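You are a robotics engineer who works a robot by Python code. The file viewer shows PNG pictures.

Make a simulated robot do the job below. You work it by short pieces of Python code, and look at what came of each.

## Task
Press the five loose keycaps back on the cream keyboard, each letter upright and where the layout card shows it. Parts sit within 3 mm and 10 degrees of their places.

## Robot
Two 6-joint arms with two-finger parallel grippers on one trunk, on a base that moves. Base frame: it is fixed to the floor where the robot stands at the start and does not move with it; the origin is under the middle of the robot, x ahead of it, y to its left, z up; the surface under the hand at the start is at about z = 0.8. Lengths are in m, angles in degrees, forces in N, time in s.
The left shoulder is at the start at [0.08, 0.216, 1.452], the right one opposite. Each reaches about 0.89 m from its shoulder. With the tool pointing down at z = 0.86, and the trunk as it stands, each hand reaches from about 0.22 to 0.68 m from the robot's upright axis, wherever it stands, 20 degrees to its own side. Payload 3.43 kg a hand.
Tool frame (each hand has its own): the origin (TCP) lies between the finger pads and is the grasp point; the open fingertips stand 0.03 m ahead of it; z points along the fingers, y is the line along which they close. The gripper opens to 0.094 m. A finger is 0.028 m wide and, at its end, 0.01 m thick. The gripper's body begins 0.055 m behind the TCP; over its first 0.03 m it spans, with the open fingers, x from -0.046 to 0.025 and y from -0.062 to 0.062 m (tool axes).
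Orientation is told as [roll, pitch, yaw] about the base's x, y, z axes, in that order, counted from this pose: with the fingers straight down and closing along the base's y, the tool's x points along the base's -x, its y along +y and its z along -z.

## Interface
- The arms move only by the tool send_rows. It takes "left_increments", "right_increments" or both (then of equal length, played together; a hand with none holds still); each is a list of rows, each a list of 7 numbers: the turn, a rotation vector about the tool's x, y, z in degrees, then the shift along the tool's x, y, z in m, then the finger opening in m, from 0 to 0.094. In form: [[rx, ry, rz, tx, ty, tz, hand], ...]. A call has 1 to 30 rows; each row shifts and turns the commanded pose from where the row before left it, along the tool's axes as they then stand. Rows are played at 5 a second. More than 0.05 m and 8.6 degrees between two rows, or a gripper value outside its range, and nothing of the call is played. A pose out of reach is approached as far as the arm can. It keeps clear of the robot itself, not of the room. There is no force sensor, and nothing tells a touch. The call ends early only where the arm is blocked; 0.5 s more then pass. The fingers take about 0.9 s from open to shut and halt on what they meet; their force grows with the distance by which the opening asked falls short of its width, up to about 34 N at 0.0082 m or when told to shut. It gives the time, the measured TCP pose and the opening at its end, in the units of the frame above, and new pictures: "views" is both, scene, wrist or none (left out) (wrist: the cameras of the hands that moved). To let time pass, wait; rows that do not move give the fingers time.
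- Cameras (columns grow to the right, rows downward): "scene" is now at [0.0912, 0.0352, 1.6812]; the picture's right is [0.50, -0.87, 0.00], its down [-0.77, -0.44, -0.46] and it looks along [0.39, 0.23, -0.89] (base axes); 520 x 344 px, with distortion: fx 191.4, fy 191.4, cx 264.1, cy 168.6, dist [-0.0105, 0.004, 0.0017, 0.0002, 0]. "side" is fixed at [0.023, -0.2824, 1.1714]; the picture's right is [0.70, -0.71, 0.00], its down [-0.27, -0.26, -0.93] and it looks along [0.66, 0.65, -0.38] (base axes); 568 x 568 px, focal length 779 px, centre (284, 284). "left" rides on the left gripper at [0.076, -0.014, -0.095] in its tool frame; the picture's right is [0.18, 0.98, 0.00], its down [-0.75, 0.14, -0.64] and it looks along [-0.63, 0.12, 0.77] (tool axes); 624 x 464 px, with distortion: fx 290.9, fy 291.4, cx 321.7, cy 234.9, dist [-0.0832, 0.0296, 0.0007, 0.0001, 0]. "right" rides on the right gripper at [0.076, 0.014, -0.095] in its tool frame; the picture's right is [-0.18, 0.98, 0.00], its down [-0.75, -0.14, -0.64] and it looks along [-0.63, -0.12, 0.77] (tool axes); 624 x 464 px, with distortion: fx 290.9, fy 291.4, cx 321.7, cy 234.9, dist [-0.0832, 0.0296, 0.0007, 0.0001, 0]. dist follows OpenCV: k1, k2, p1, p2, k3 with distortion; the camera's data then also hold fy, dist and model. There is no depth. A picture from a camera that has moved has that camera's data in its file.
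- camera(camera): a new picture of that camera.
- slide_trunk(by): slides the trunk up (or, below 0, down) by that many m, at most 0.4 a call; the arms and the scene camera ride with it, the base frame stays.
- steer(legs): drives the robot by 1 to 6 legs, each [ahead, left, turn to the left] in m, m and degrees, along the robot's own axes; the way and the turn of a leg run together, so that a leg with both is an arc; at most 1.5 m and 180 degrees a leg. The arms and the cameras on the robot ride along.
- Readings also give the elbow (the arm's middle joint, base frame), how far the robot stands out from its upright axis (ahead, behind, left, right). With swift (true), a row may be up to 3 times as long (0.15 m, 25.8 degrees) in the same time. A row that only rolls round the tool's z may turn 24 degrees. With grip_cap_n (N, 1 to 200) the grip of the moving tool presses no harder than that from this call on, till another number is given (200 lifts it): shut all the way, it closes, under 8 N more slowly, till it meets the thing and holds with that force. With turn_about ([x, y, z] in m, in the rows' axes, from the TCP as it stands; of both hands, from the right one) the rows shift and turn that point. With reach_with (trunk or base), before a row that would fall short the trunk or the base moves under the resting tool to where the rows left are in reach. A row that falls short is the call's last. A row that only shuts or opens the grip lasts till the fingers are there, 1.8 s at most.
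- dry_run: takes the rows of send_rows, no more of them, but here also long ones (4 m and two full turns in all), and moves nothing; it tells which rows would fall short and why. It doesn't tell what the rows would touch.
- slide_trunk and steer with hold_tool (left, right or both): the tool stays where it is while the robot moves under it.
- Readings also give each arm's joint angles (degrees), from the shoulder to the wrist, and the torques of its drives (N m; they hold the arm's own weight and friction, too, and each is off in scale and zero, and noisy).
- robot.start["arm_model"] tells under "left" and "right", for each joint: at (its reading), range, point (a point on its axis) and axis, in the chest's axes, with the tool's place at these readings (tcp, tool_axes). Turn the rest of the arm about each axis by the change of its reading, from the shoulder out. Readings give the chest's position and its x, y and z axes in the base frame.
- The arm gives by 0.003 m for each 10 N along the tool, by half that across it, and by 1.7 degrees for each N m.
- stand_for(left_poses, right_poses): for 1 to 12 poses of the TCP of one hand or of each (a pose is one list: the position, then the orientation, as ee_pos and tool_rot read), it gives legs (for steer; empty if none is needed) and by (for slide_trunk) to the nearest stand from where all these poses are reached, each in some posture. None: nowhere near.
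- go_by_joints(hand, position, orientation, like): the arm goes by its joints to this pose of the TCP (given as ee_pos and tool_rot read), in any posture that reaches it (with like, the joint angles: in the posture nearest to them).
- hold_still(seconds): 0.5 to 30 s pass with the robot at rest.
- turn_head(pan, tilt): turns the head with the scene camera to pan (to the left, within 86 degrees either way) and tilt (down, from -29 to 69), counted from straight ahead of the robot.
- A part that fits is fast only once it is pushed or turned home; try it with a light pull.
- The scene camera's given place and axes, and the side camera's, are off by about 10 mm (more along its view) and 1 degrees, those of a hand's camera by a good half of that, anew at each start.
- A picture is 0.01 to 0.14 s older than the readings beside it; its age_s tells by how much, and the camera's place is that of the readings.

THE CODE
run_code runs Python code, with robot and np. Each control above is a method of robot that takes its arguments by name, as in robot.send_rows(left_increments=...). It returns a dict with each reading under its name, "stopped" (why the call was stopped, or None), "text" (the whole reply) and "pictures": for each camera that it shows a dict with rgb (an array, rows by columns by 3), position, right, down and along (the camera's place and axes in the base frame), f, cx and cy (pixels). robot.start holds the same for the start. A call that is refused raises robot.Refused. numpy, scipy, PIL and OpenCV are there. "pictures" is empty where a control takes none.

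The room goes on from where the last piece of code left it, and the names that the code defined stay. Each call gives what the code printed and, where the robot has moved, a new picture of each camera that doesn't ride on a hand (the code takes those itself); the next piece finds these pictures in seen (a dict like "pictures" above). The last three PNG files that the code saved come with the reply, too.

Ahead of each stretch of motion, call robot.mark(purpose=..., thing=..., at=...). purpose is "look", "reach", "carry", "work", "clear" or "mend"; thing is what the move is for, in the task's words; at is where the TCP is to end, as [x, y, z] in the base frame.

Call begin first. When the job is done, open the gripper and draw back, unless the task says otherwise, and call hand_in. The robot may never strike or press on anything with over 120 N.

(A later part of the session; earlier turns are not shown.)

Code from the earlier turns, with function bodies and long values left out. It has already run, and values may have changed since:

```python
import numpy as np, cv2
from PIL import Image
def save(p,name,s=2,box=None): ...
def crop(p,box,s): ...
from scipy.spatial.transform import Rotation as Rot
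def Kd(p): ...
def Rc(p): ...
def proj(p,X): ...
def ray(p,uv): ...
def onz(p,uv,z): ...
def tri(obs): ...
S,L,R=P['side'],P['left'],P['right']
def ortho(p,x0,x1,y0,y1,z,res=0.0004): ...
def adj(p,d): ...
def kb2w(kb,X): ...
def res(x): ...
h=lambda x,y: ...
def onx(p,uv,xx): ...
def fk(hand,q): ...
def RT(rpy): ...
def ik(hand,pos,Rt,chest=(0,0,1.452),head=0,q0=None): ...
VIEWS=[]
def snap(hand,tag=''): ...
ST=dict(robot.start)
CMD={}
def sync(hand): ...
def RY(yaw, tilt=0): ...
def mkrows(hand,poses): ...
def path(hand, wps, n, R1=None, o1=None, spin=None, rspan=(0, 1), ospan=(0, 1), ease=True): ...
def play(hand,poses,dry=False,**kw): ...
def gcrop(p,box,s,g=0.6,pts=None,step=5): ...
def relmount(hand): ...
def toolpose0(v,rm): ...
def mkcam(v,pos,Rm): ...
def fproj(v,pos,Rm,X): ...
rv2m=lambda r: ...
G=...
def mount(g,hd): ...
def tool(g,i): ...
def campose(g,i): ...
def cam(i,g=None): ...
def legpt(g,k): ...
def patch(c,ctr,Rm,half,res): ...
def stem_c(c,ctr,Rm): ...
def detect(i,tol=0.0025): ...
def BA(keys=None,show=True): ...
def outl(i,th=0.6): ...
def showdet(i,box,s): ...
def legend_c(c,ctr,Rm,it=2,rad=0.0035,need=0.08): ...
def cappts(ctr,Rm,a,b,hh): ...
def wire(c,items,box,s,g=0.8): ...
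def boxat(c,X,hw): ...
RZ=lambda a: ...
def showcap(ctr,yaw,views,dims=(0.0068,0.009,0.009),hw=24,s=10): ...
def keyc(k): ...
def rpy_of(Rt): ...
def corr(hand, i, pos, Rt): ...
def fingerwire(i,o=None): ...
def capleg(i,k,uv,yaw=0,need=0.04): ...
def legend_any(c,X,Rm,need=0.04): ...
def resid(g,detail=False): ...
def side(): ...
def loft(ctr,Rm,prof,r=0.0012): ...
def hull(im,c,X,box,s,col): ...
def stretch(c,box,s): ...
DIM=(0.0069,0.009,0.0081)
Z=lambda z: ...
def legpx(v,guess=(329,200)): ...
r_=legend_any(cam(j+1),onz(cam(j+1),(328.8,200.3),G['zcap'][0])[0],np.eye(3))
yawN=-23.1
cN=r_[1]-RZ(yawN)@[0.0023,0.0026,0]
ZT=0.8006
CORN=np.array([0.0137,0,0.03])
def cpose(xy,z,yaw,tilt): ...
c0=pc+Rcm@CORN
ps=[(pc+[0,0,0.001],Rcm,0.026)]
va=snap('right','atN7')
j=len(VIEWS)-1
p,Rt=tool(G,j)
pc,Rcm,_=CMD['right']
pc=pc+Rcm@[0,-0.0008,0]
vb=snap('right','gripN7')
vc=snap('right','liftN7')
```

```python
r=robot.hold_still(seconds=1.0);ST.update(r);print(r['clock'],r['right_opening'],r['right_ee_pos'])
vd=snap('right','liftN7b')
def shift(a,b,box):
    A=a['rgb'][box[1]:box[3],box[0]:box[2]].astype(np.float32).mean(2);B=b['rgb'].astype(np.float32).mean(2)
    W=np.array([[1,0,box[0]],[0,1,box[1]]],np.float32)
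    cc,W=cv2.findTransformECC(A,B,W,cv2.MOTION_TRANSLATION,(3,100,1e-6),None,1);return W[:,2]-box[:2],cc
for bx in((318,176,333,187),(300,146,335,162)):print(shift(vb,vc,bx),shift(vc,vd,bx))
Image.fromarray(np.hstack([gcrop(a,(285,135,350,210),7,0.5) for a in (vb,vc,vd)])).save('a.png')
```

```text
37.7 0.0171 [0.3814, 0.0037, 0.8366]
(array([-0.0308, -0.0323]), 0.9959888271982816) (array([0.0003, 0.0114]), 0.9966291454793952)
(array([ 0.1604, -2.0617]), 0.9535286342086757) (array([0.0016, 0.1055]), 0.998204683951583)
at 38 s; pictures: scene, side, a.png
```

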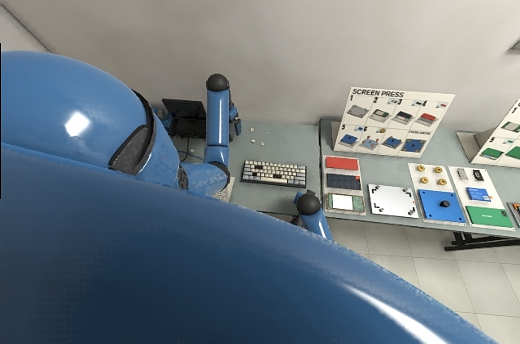

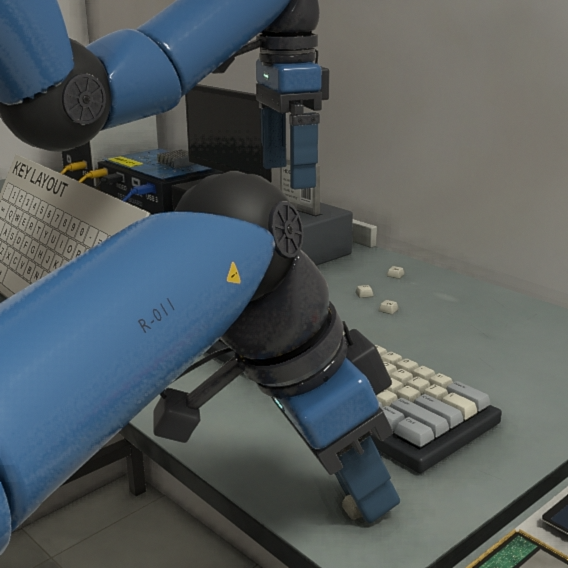

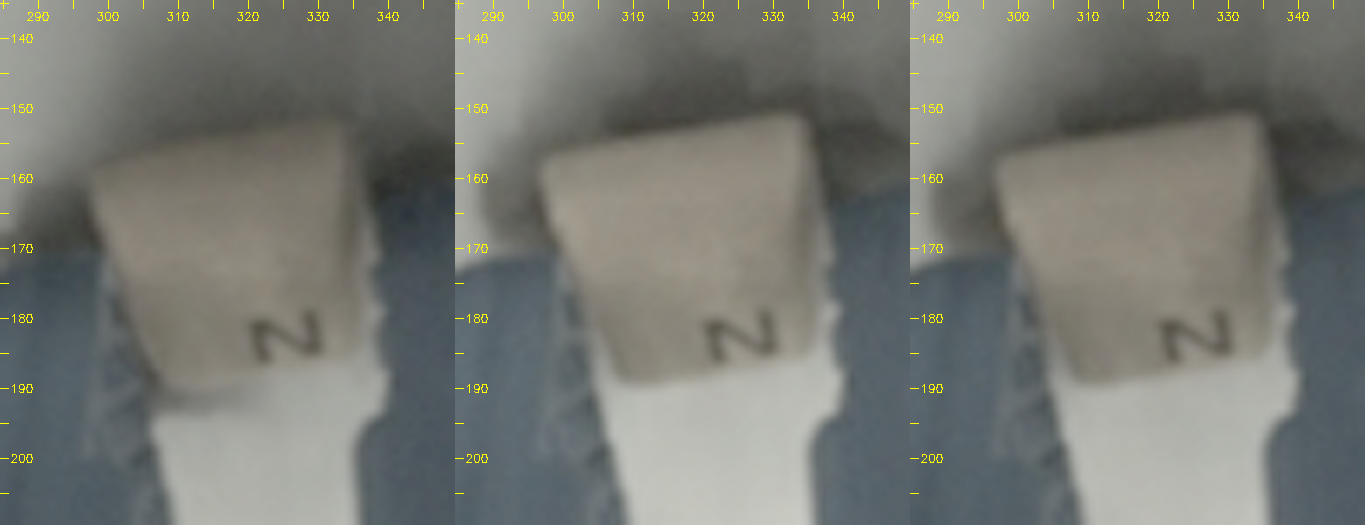

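```python
idx=lambda v:[k for k,w in enumerate(VIEWS) if w is v][0]
ja,jb,jc,jd=map(idx,(va,vb,vc,vd))
for j in(jb,jc,jd):detect(j)
G['cN7']=(cN+RZ(yawN)@[0.0023,0.0026,0])[:2].copy()
VIEWS[ja]['caps']['N7']=legpx(va,(324,181));j6=[k for k,w in enumerate(VIEWS) if w['tag']=='gripN6'][0];VIEWS[j6]['caps']['N7']=legpx(VIEWS[j6])
BA(show=False)
for j in(ja,jb,jc,jd):print(tool(G,j)[0],tool(G,j)[0]+tool(G,j)[1]@CORN)
ub=legpx(vb,(325,182));LOFF=np.array([0.0023,0.0026,0])
p,Rt=tool(G,jb);cc=onz(cam(jb),ub,G['zcap'][0])[0]-RZ(-23.1)@LOFF
capT=Rt.T@(cc-p);capR=Rt.T@RZ(-23.1);print('cap',cc,cN,'in tool',capT,'corner rel cap',RZ(-23.1).T@(p+Rt@CORN-cc))
kyaw=np.degrees(G['kb'][5]);Rg=RZ(kyaw)@capR.T
tp=keyc('N')+[0,0,0.0086+0.008]-Rg@capT
robot.mark(purpose='carry',thing='N keycap',at=(tp-[0,0,0.008]).tolist())
pc0=CMD['right'][0]
ps=path('right',[pc0+[0,0,0.065],tp+[-0.01,-0.01,0.03],tp+[0,0,0.001]],10,Rg,0.016,rspan=(0.15,0.9))
play('right',ps)
v=snap('right','hoverN7');i=len(VIEWS)-1;print(detect(i));BA(show=False);save(v,'a.png')
p,Rt=tool(G,i);print('cap rel socket',(p+Rt@capT-keyc('N'))*1000,rpy_of(Rt),'corner',(p+Rt@CORN-keyc('N'))*1000)
def held(i):
    p,Rt=tool(G,i);return [(cappts(p+Rt@capT,Rt@capR,*DIM),(255,0,0))]
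Image.fromarray(wire(cam(i),held(i),(265,110,385,210),10,0.6)).save('b.png')
Image.fromarray(wire(side(),held(i)+fingerwire(i),(285,310,375,390),12,0.6)).save('c.png')
```

```text
[0.3809 0.0046 0.8337] [0.381  0.0046 0.8007]
[0.3801 0.0031 0.8322] [0.3802 0.0031 0.7993]
[0.3804 0.0046 0.837 ] [0.3805 0.0046 0.804 ]
[0.3807 0.0042 0.8366] [0.3808 0.0042 0.8036]
cap [0.379  0.0033 0.8084] [0.3803 0.0039 0.8084] in tool [ 0.0109 -0.0003  0.0212] corner rel cap [ 0.0011  0.0003 -0.0091]
right t 40.1 stopped None pos [0.4956, 0.1419, 0.8698] rot [0.1, -24.2, -3.5] open 0.0171 | cmd [0.4933 0.1388 0.8705] 
   q [-53.0, 14.8, 0.0, 82.6, -12.1, -76.2, 30.4] tq [-0.55, 12.86, -2.3, 9.56, 0.34, 0.94, -0.04]
('123458QRTUOPASDFGLXCV', 'WEZNM')
cap rel socket [ 1.634   1.9402 16.6846] [  0.055  -24.2943  -3.4582] corner [2.7333 2.1726 7.5288]
at 40 s; pictures: scene, side, a.png, b.png, c.png
```

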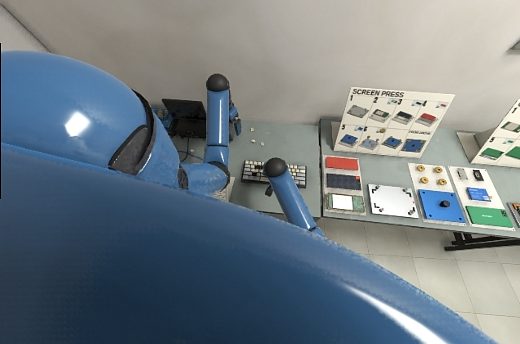

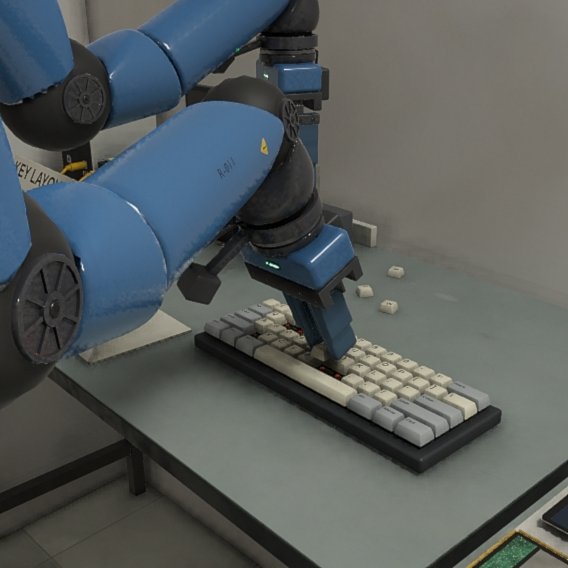

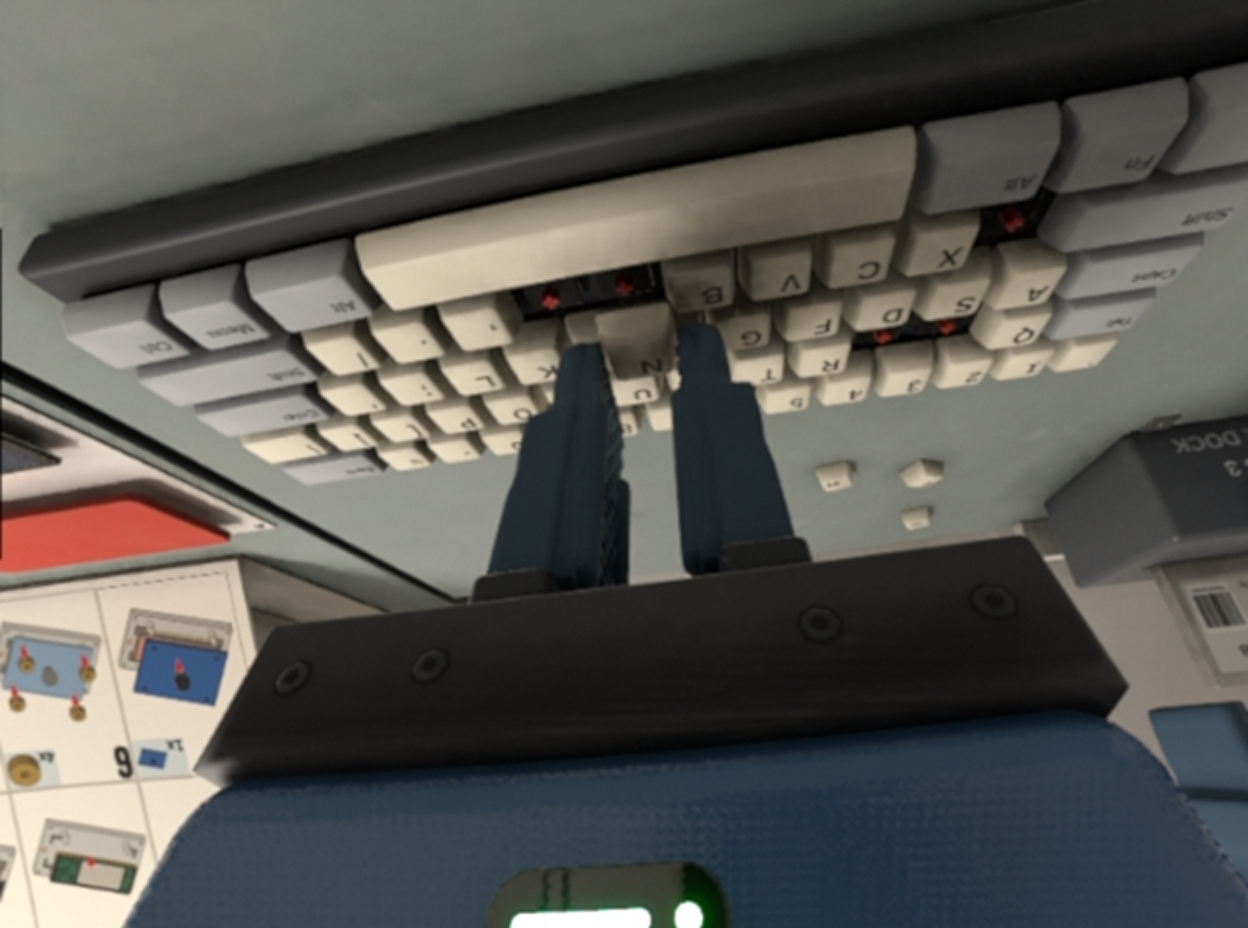

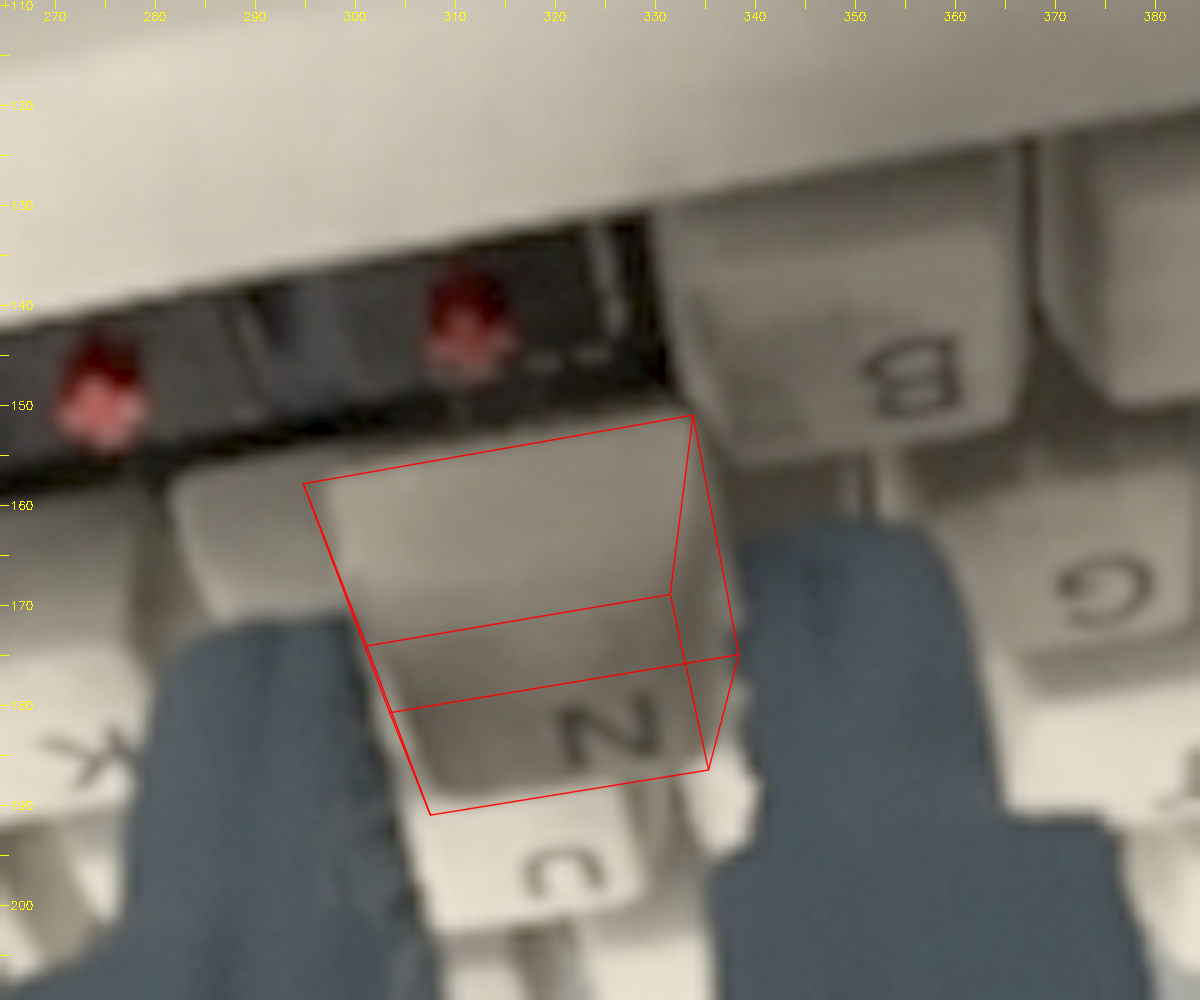

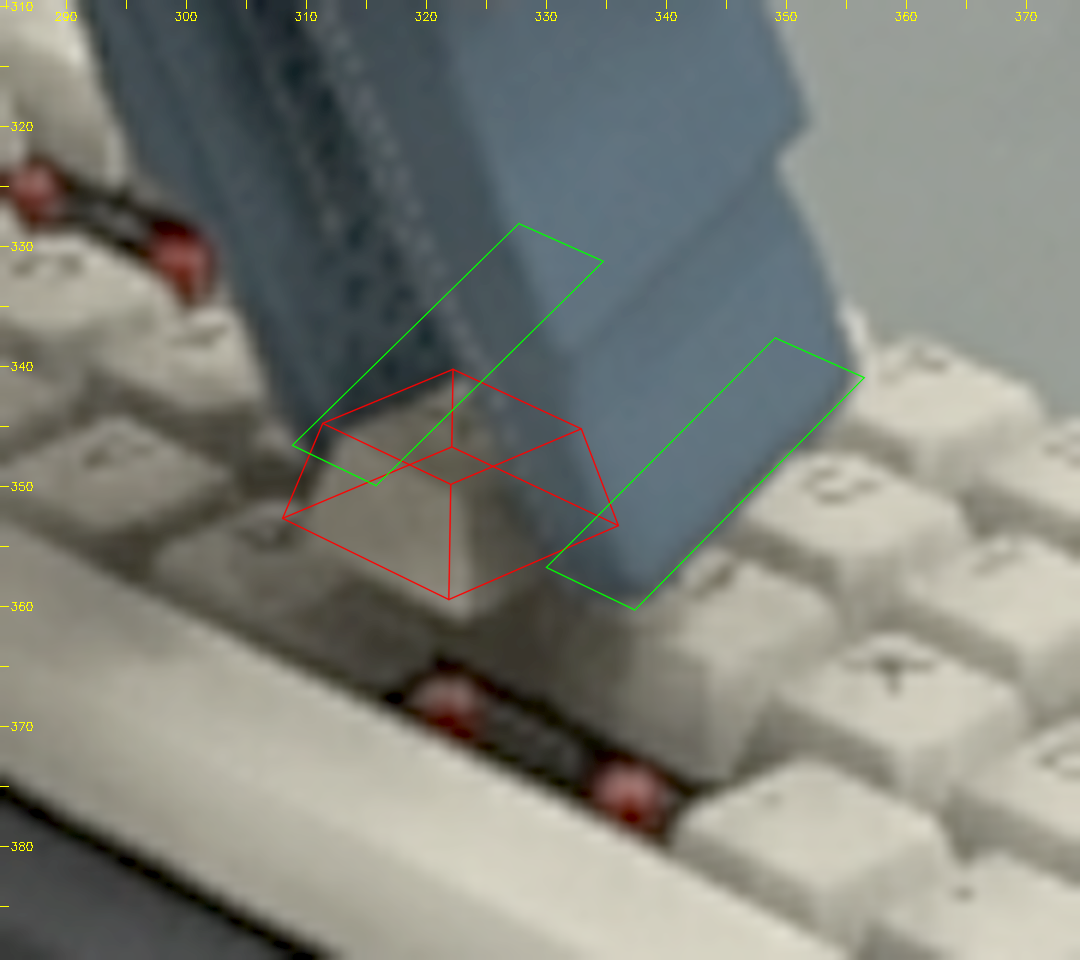

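```python
DIM=(0.0069,0.009,0.0088)
tm,_=mount(G,'right');d=(capT-tm)/np.linalg.norm(capT-tm)
capT0=capT.copy();capT=capT0+d*0.0016;capT[1]=0
SS=side()
def heldimg(i,SS,box=(300,332,345,372),s=16):
    p,Rt=tool(G,i)
    return hull(stretch(SS,box,s),SS,loft(p+Rt@capT,Rt@capR,[(0,0.0069),(-0.004,0.0083),(-0.0066,0.00885),(-0.0088,0.009)],0.001),box,s,(255,0,0))
b=(290,140,345,195)
p,Rt=tool(G,i)
A=hull(stretch(cam(i),b,12),cam(i),loft(p+Rt@capT,Rt@capR,[(0,0.0069),(-0.004,0.0083),(-0.0066,0.00885),(-0.0088,0.009)],0.001),b,12,(255,0,0))
Image.fromarray(np.hstack([heldimg(i,SS),A[:640]])).save('a.png')
print('cap rel socket',(p+Rt@capT-keyc('N'))*1000,'corner',(p+Rt@CORN-keyc('N'))*1000,G['kb'],G['zs'],G['off'])
c=cam(i);Rk=rv2m(G['kb'][3:])
Image.fromarray(wire(c,[(cappts(keyc(k),Rk,*DIM),(255,0,0)) for k in 'B,V']+[(cappts(keyc(k)+[0,0,G['zs'][0]],Rk,0.002,0.002,0.0036),(0,255,0)) for k in 'NM'],(210,110,410,190),7)).save('b.png')
```

```text
cap rel socket [ 2.9229  2.154  15.7288] corner [2.7333 2.1726 7.5288] [ 0.5676  0.2817  0.8291 -0.0002 -0.0009 -0.061 ] [-0.0058] [0.0021 0.0028]
at 40 s; pictures: a.png, b.png
```

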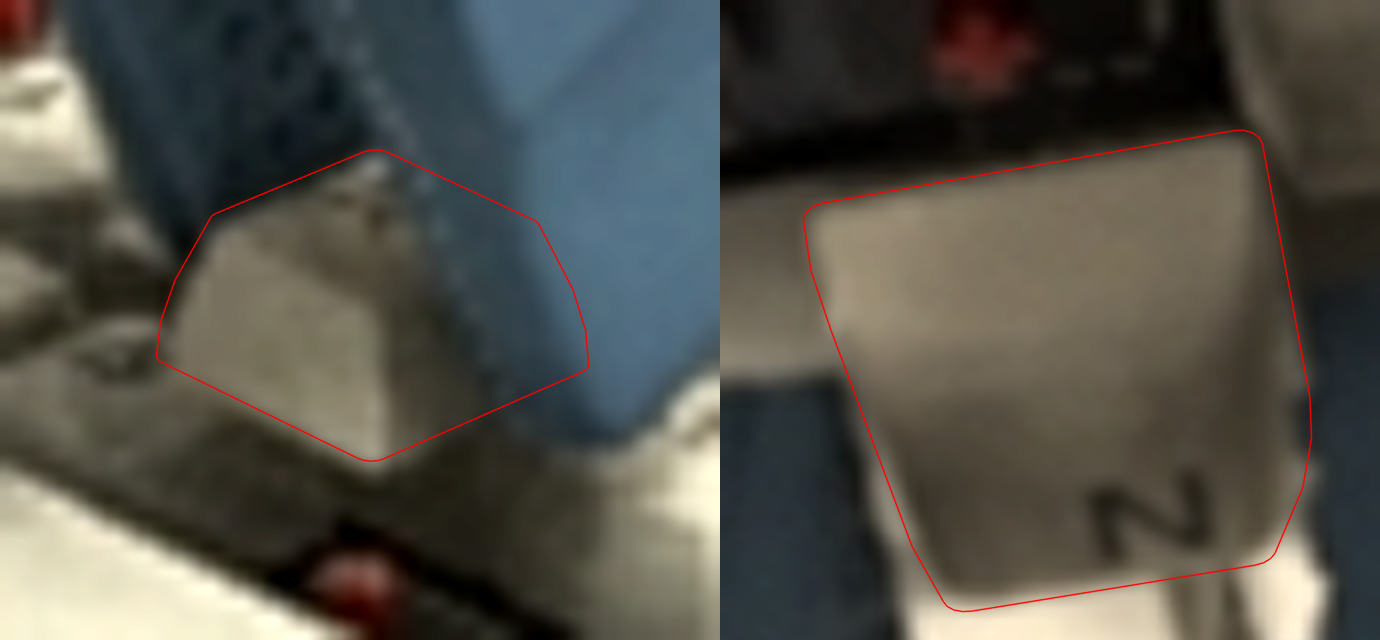

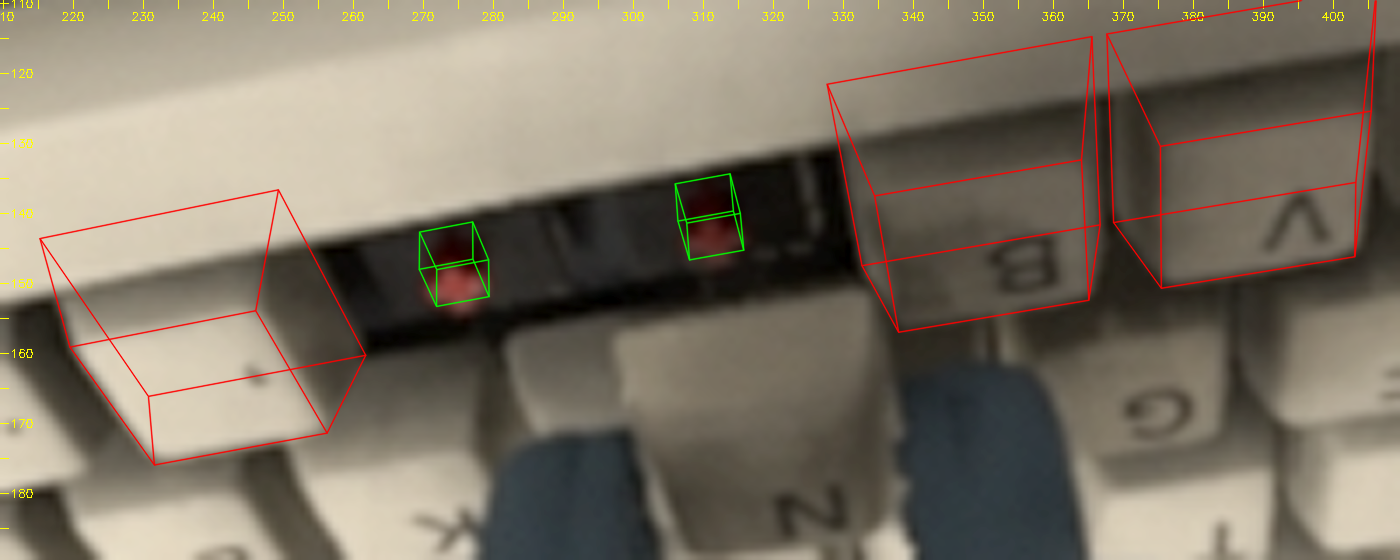

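```python
capT=capT+d*0.0004;capT[1]=0
def relcap(i,k):
    p,Rt=tool(G,i);e=p+Rt@capT-keyc(k);cz=(p+Rt@CORN-keyc(k))[2]
    print('cap rel socket mm',np.round(e*1000,2),'corner z',round(cz*1000,2),'cap rpy',np.round(Rot.from_matrix(rv2m(G['kb'][3:]).T@Rt@capR).as_euler('xyz',degrees=True),2));return e,cz
def quickBA(i):BA(keys=['v%d'%i],show=False)
e,cz=relcap(i,'N');pc,Rcm,o=CMD['right']
tgt=pc-np.r_[e[:2],cz-0.0008]
play('right',[(tgt+[0,0,0.004],Rcm,o),(tgt+[0,0,0.001],Rcm,o),(tgt,Rcm,o)])
v=snap('right','lowN');i=len(VIEWS)-1;print(detect(i));quickBA(i);e,cz=relcap(i,'N')
def look2(i,k,box=(255,115,385,205)):
    p,Rt=tool(G,i);u=proj(cam(0),keyc(k))[0].astype(int)
    Image.fromarray(gcrop(cam(i),box,10,0.7)).save('a.png')
    Image.fromarray(gcrop(side(),(u[0]-45,u[1]-40,u[0]+45,u[1]+30),13,0.7)).save('b.png')
look2(i,'N')
```

```text
cap rel socket mm [ 3.24  2.14 15.49] corner z 7.53 cap rpy [0.08 0.43 0.08]
right t 40.9 stopped None pos [0.4912, 0.1378, 0.8636] rot [0.1, -24.4, -3.5] open 0.0171 | cmd [0.49   0.1366 0.8638] 
   q [-52.8, 14.0, 0.0, 82.7, -12.0, -75.4, 30.4] tq [-0.78, 12.4, -2.63, 9.46, 0.27, 0.92, 0.04]
('123458QRTUPASDFGLXCV', 'WEZM')
cap rel socket mm [-0.68 -1.47  9.75] corner z 1.79 cap rpy [ 0.15  0.37 -0.02]
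at 41 s; pictures: scene, side, a.png, b.png
```

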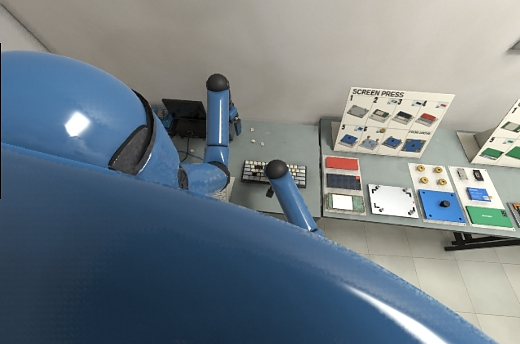

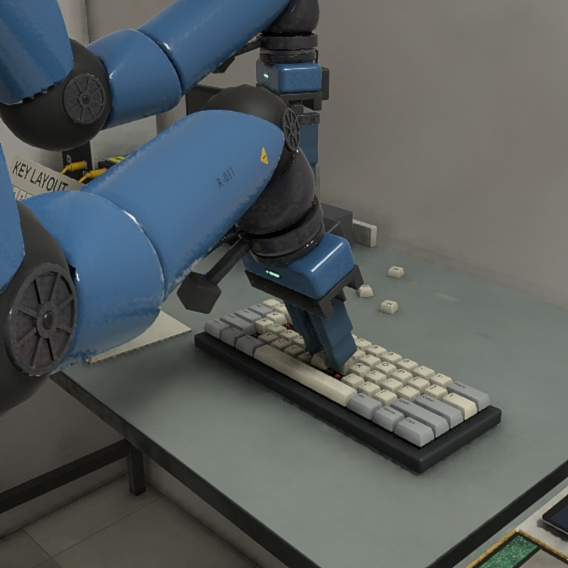

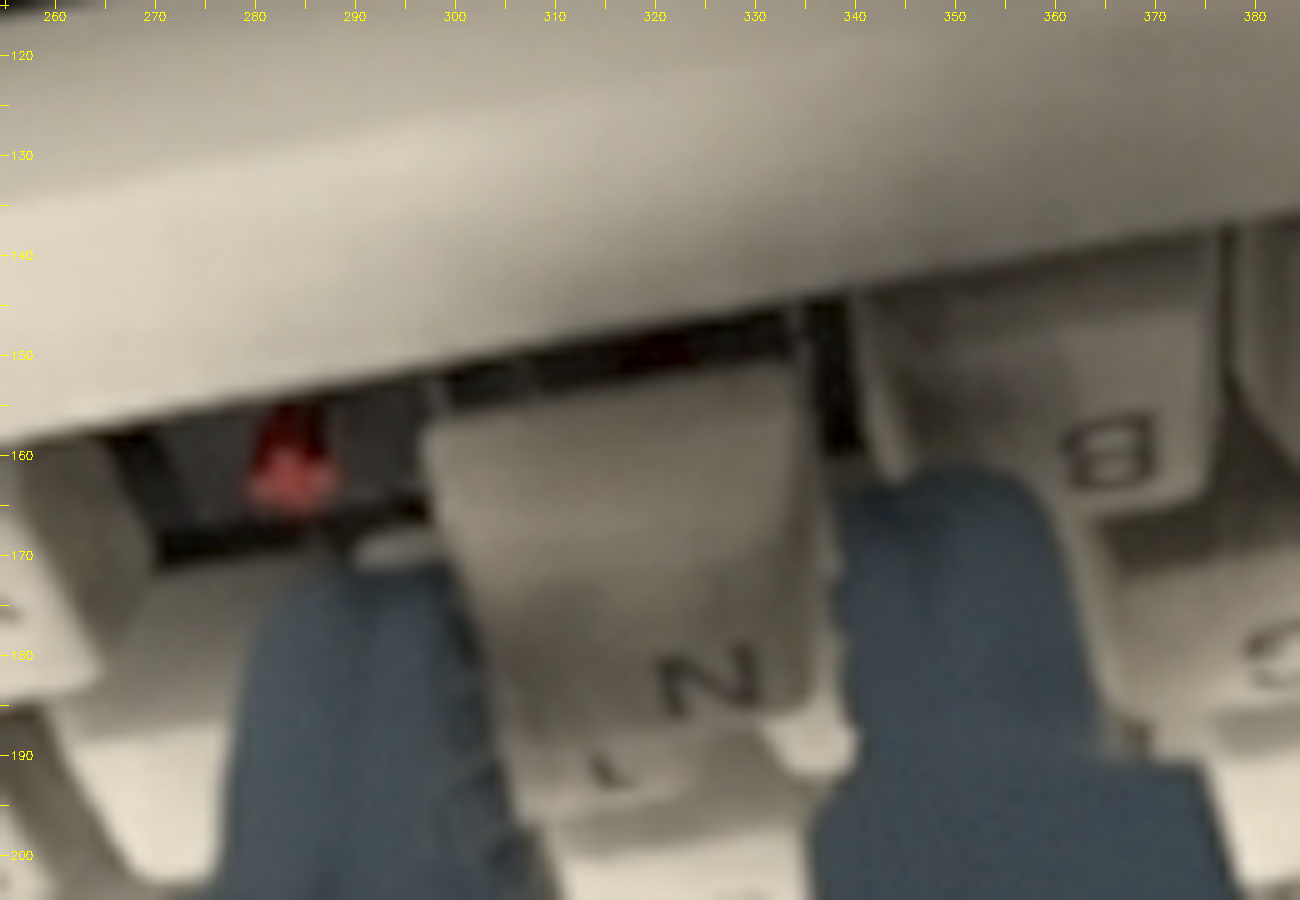

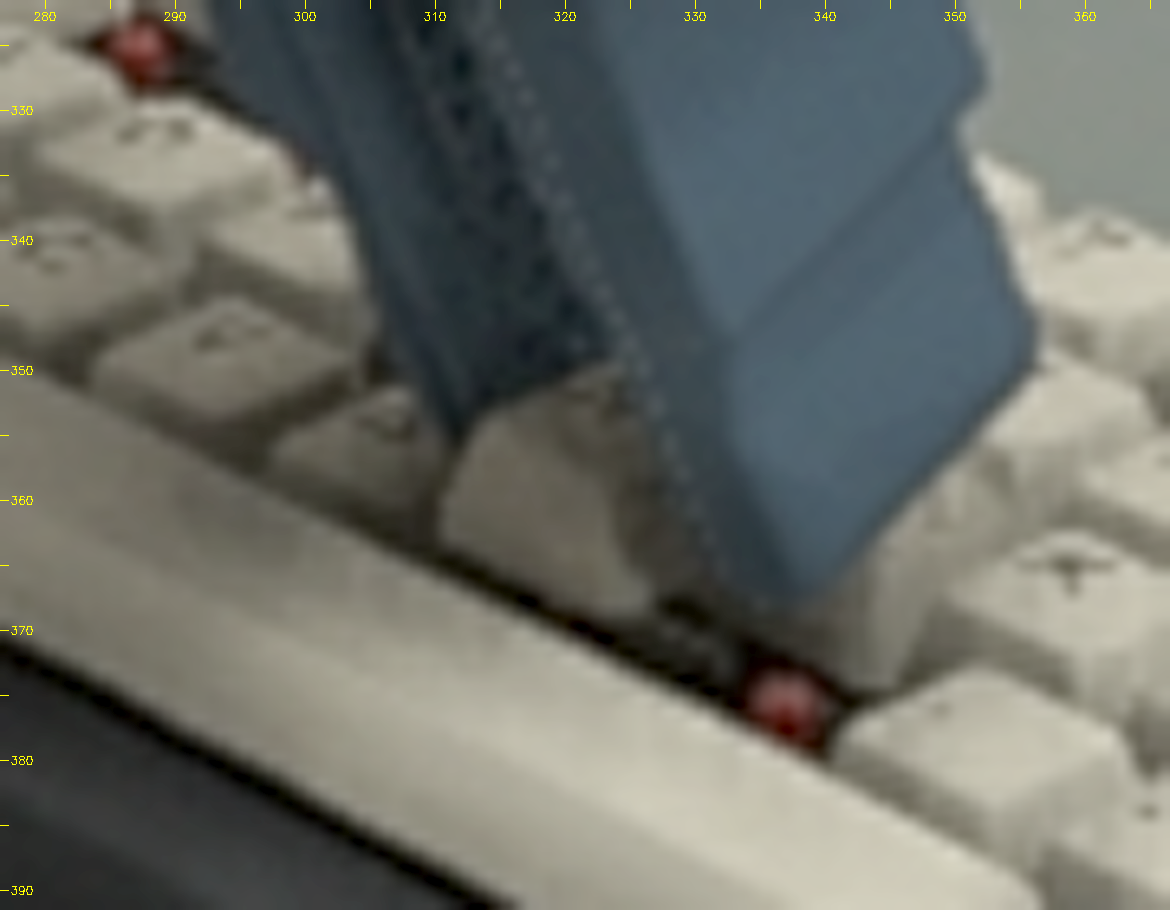

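```python
print(outl(i,0.5),G['v%d'%i],outl(i-1,0.5),G['v%d'%(i-1)])
pc,Rcm,o=CMD['right'];tgt=pc-np.r_[e[:2]*0.9,cz-0.0004]
play('right',[(tgt,Rcm,o),(tgt,Rcm,o)])
v=snap('right','lowN2');i=len(VIEWS)-1;print(detect(i));quickBA(i);e,cz=relcap(i,'N');print(outl(i,0.5),G['v%d'%i])
look2(i,'N')
```

```text
{'U': [-2.1, -0.1], 'G': [1.4, 0.9], 'L': [-0.5, -0.3], 'sW': [0.3, -0.4], 'sE': [0.1, -0.5]} [-0.0004 -0.0005  0.0003 -0.0003  0.0007 -0.0006] {'3': [0.5, -0.2], '8': [-1.4, 0.5], 'O': [0.5, 0.1], 'sM': [-0.3, -0.5]} [-0.0001 -0.0003  0.0002 -0.0002 -0.0002  0.0012]
right t 41.4 stopped None pos [0.4912, 0.138, 0.8624] rot [0.1, -24.4, -3.5] open 0.0171 | cmd [0.4906 0.138  0.8624] 
   q [-52.9, 14.1, 0.0, 82.3, -12.2, -75.2, 30.7] tq [-1.78, 14.0, -2.69, 10.05, 0.56, 0.99, 0.02]
('123458QRTUPASDFGLXCV', 'WEZM')
cap rel socket mm [-0.38 -0.17  8.4 ] corner z 0.44 cap rpy [ 0.12  0.38 -0.02]
{'3': [0.9, -0.6], 'Q': [-2.1, 1.5], 'F': [-0.6, 0.1], 'G': [1.3, 0.9], 'sW': [0.1, -0.5]} [-0.      0.0003 -0.0002  0.0001  0.0008 -0.0005]
at 41 s; pictures: scene, side, a.png, b.png
```

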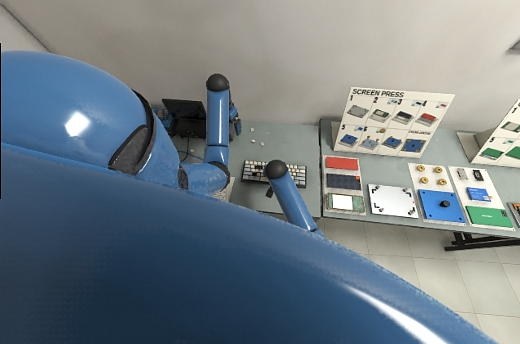

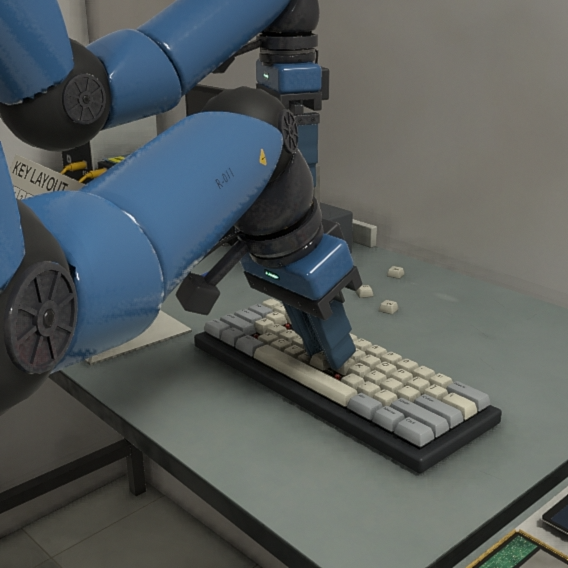

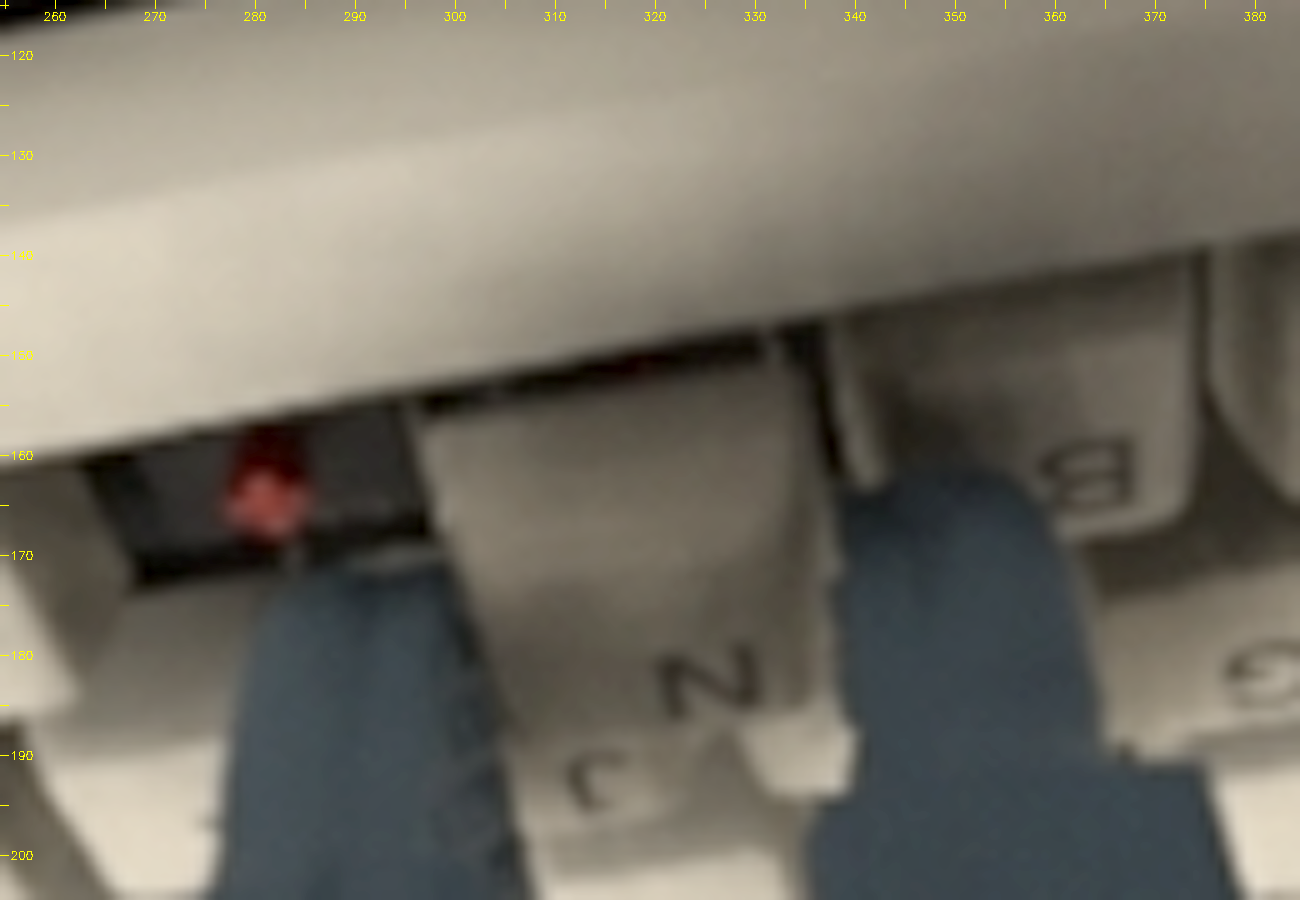

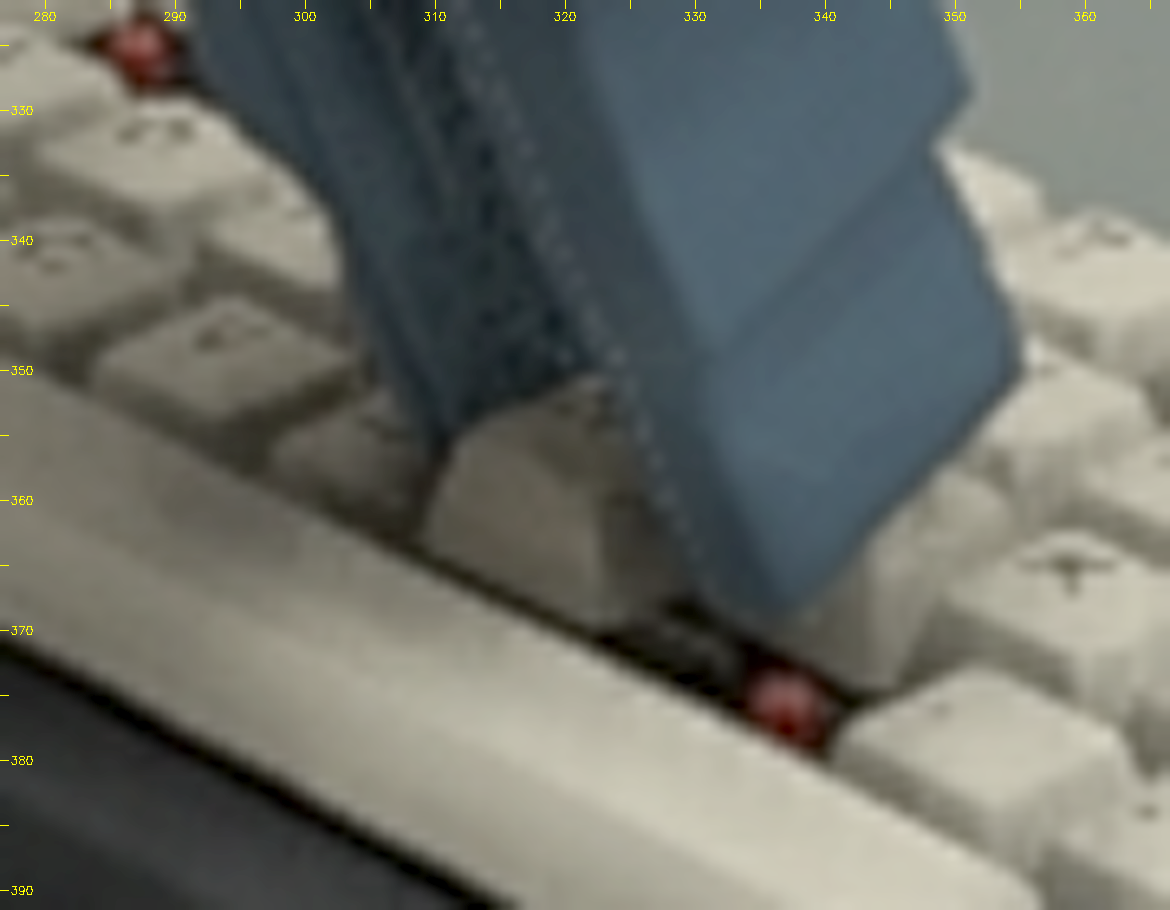

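```python
robot.mark(purpose='clear',thing='N keycap',at=tool(G,i)[0].tolist())
pc,Rcm,o=CMD['right'];tgt=pc+[0.0002,0.0001,0]
play('right',[(tgt,Rcm,o),(tgt,Rcm,0.024)])
v=snap('right','relN');i=len(VIEWS)-1;print(detect(i));quickBA(i);e,cz=relcap(i,'N')
look2(i,'N')
```

```text
right t 42.4 stopped None pos [0.4917, 0.1362, 0.863] rot [-0.1, -24.3, -3.5] open 0.0236 | cmd [0.4908 0.1381 0.8624] 
   q [-52.9, 14.2, 0.0, 82.2, -12.4, -75.3, 30.6] tq [-2.51, 13.7, -2.56, 9.25, 1.28, 1.42, 0.06]
('123458QRTUPASDFGJLXCV', 'WEZ')
cap rel socket mm [-0.24 -3.14  8.36] corner z 0.4 cap rpy [-0.25  0.4  -0.06]
at 43 s; pictures: scene, side, a.png, b.png
```

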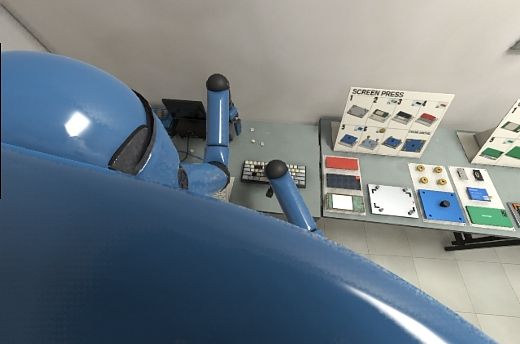

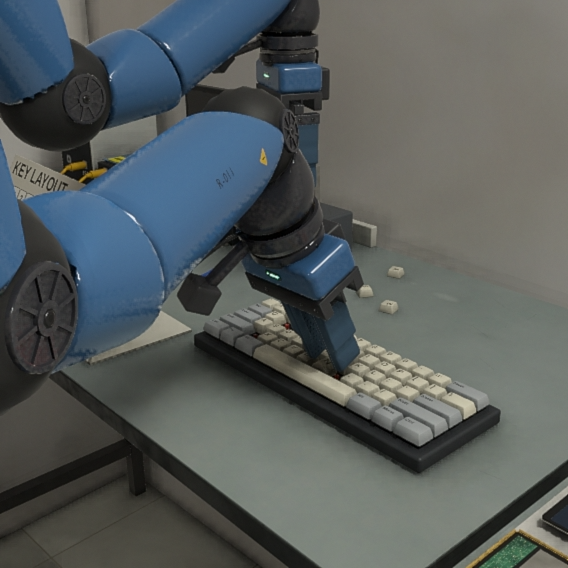

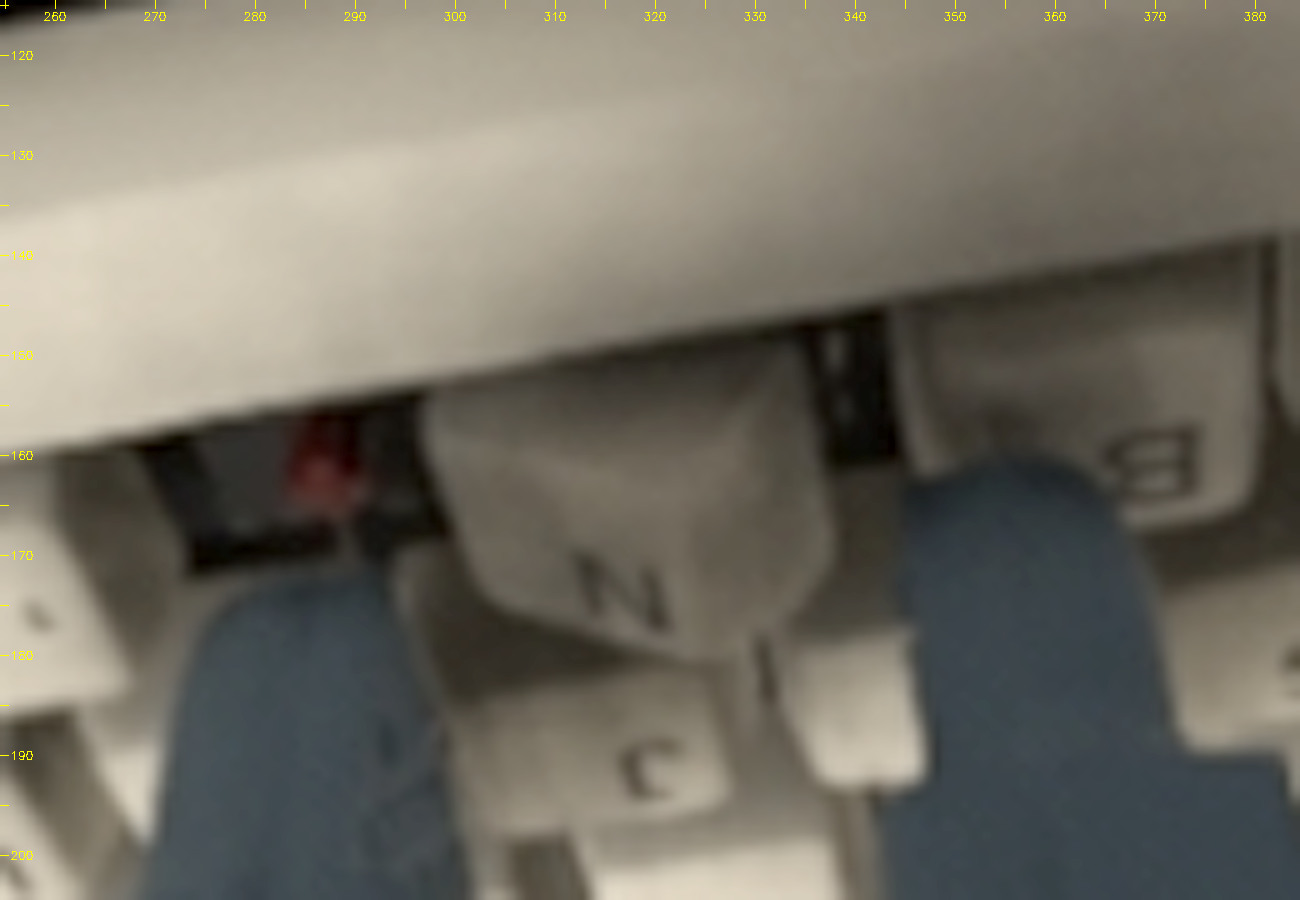

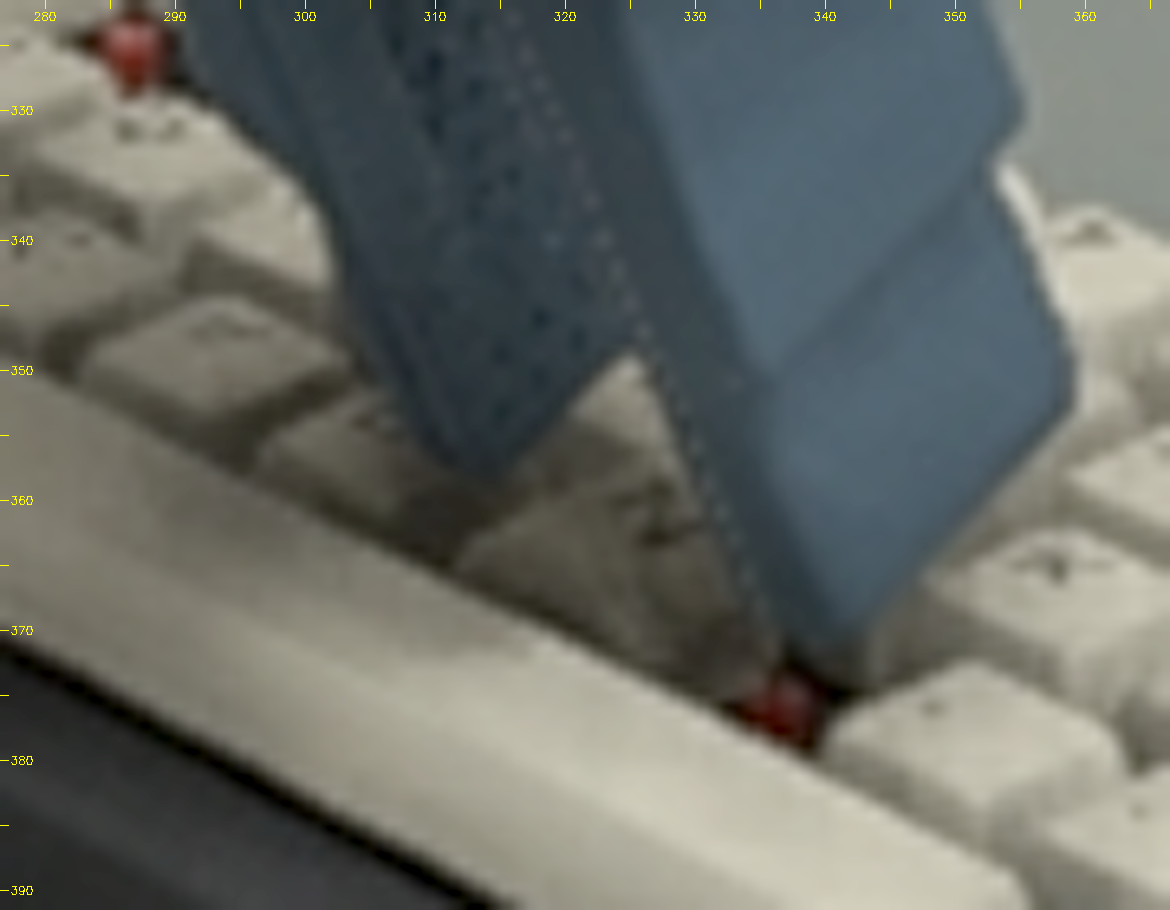

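```python
SS=side();c=cam(i)
def kbshift(SS):
    # keyboard's planar move relative to the fitted pose, from the side camera
    A=S['rgb'].astype(np.float32).mean(2);B=SS['rgb'].astype(np.float32).mean(2);o=[]
    for bx in((200,315,250,365),(400,400,500,470)):
        W=np.array([[1,0,bx[0]],[0,1,bx[1]]],np.float32)
        cc,W=cv2.findTransformECC(A[bx[1]:bx[3],bx[0]:bx[2]],B,W,cv2.MOTION_TRANSLATION,(3,100,1e-6),None,1)
        u=np.array([(bx[0]+bx[2])/2,(bx[1]+bx[3])/2]);X=onz(cam(0),[u,u+W[:,2]-bx[:2]],0.82);o.append((X[0],X[1]-X[0]))
    return o
print(kbshift(SS))
Image.fromarray(np.hstack([gcrop(dict(rgb=np.clip(c['rgb']*2.0,0,255).astype(np.uint8)),(288,138,346,190),13,1.0),gcrop(dict(rgb=np.clip(SS['rgb']*2.2,0,255).astype(np.uint8)),(303,342,345,394),13,1.0)])).save('a.png')
```

```text
[(array([0.4737, 0.2522, 0.82  ]), array([-0.0001,  0.001 ,  0.    ])), (array([ 0.4844, -0.0042,  0.82  ]), array([-0.0001,  0.0009,  0.    ]))]
at 43 s; pictures: a.png
```

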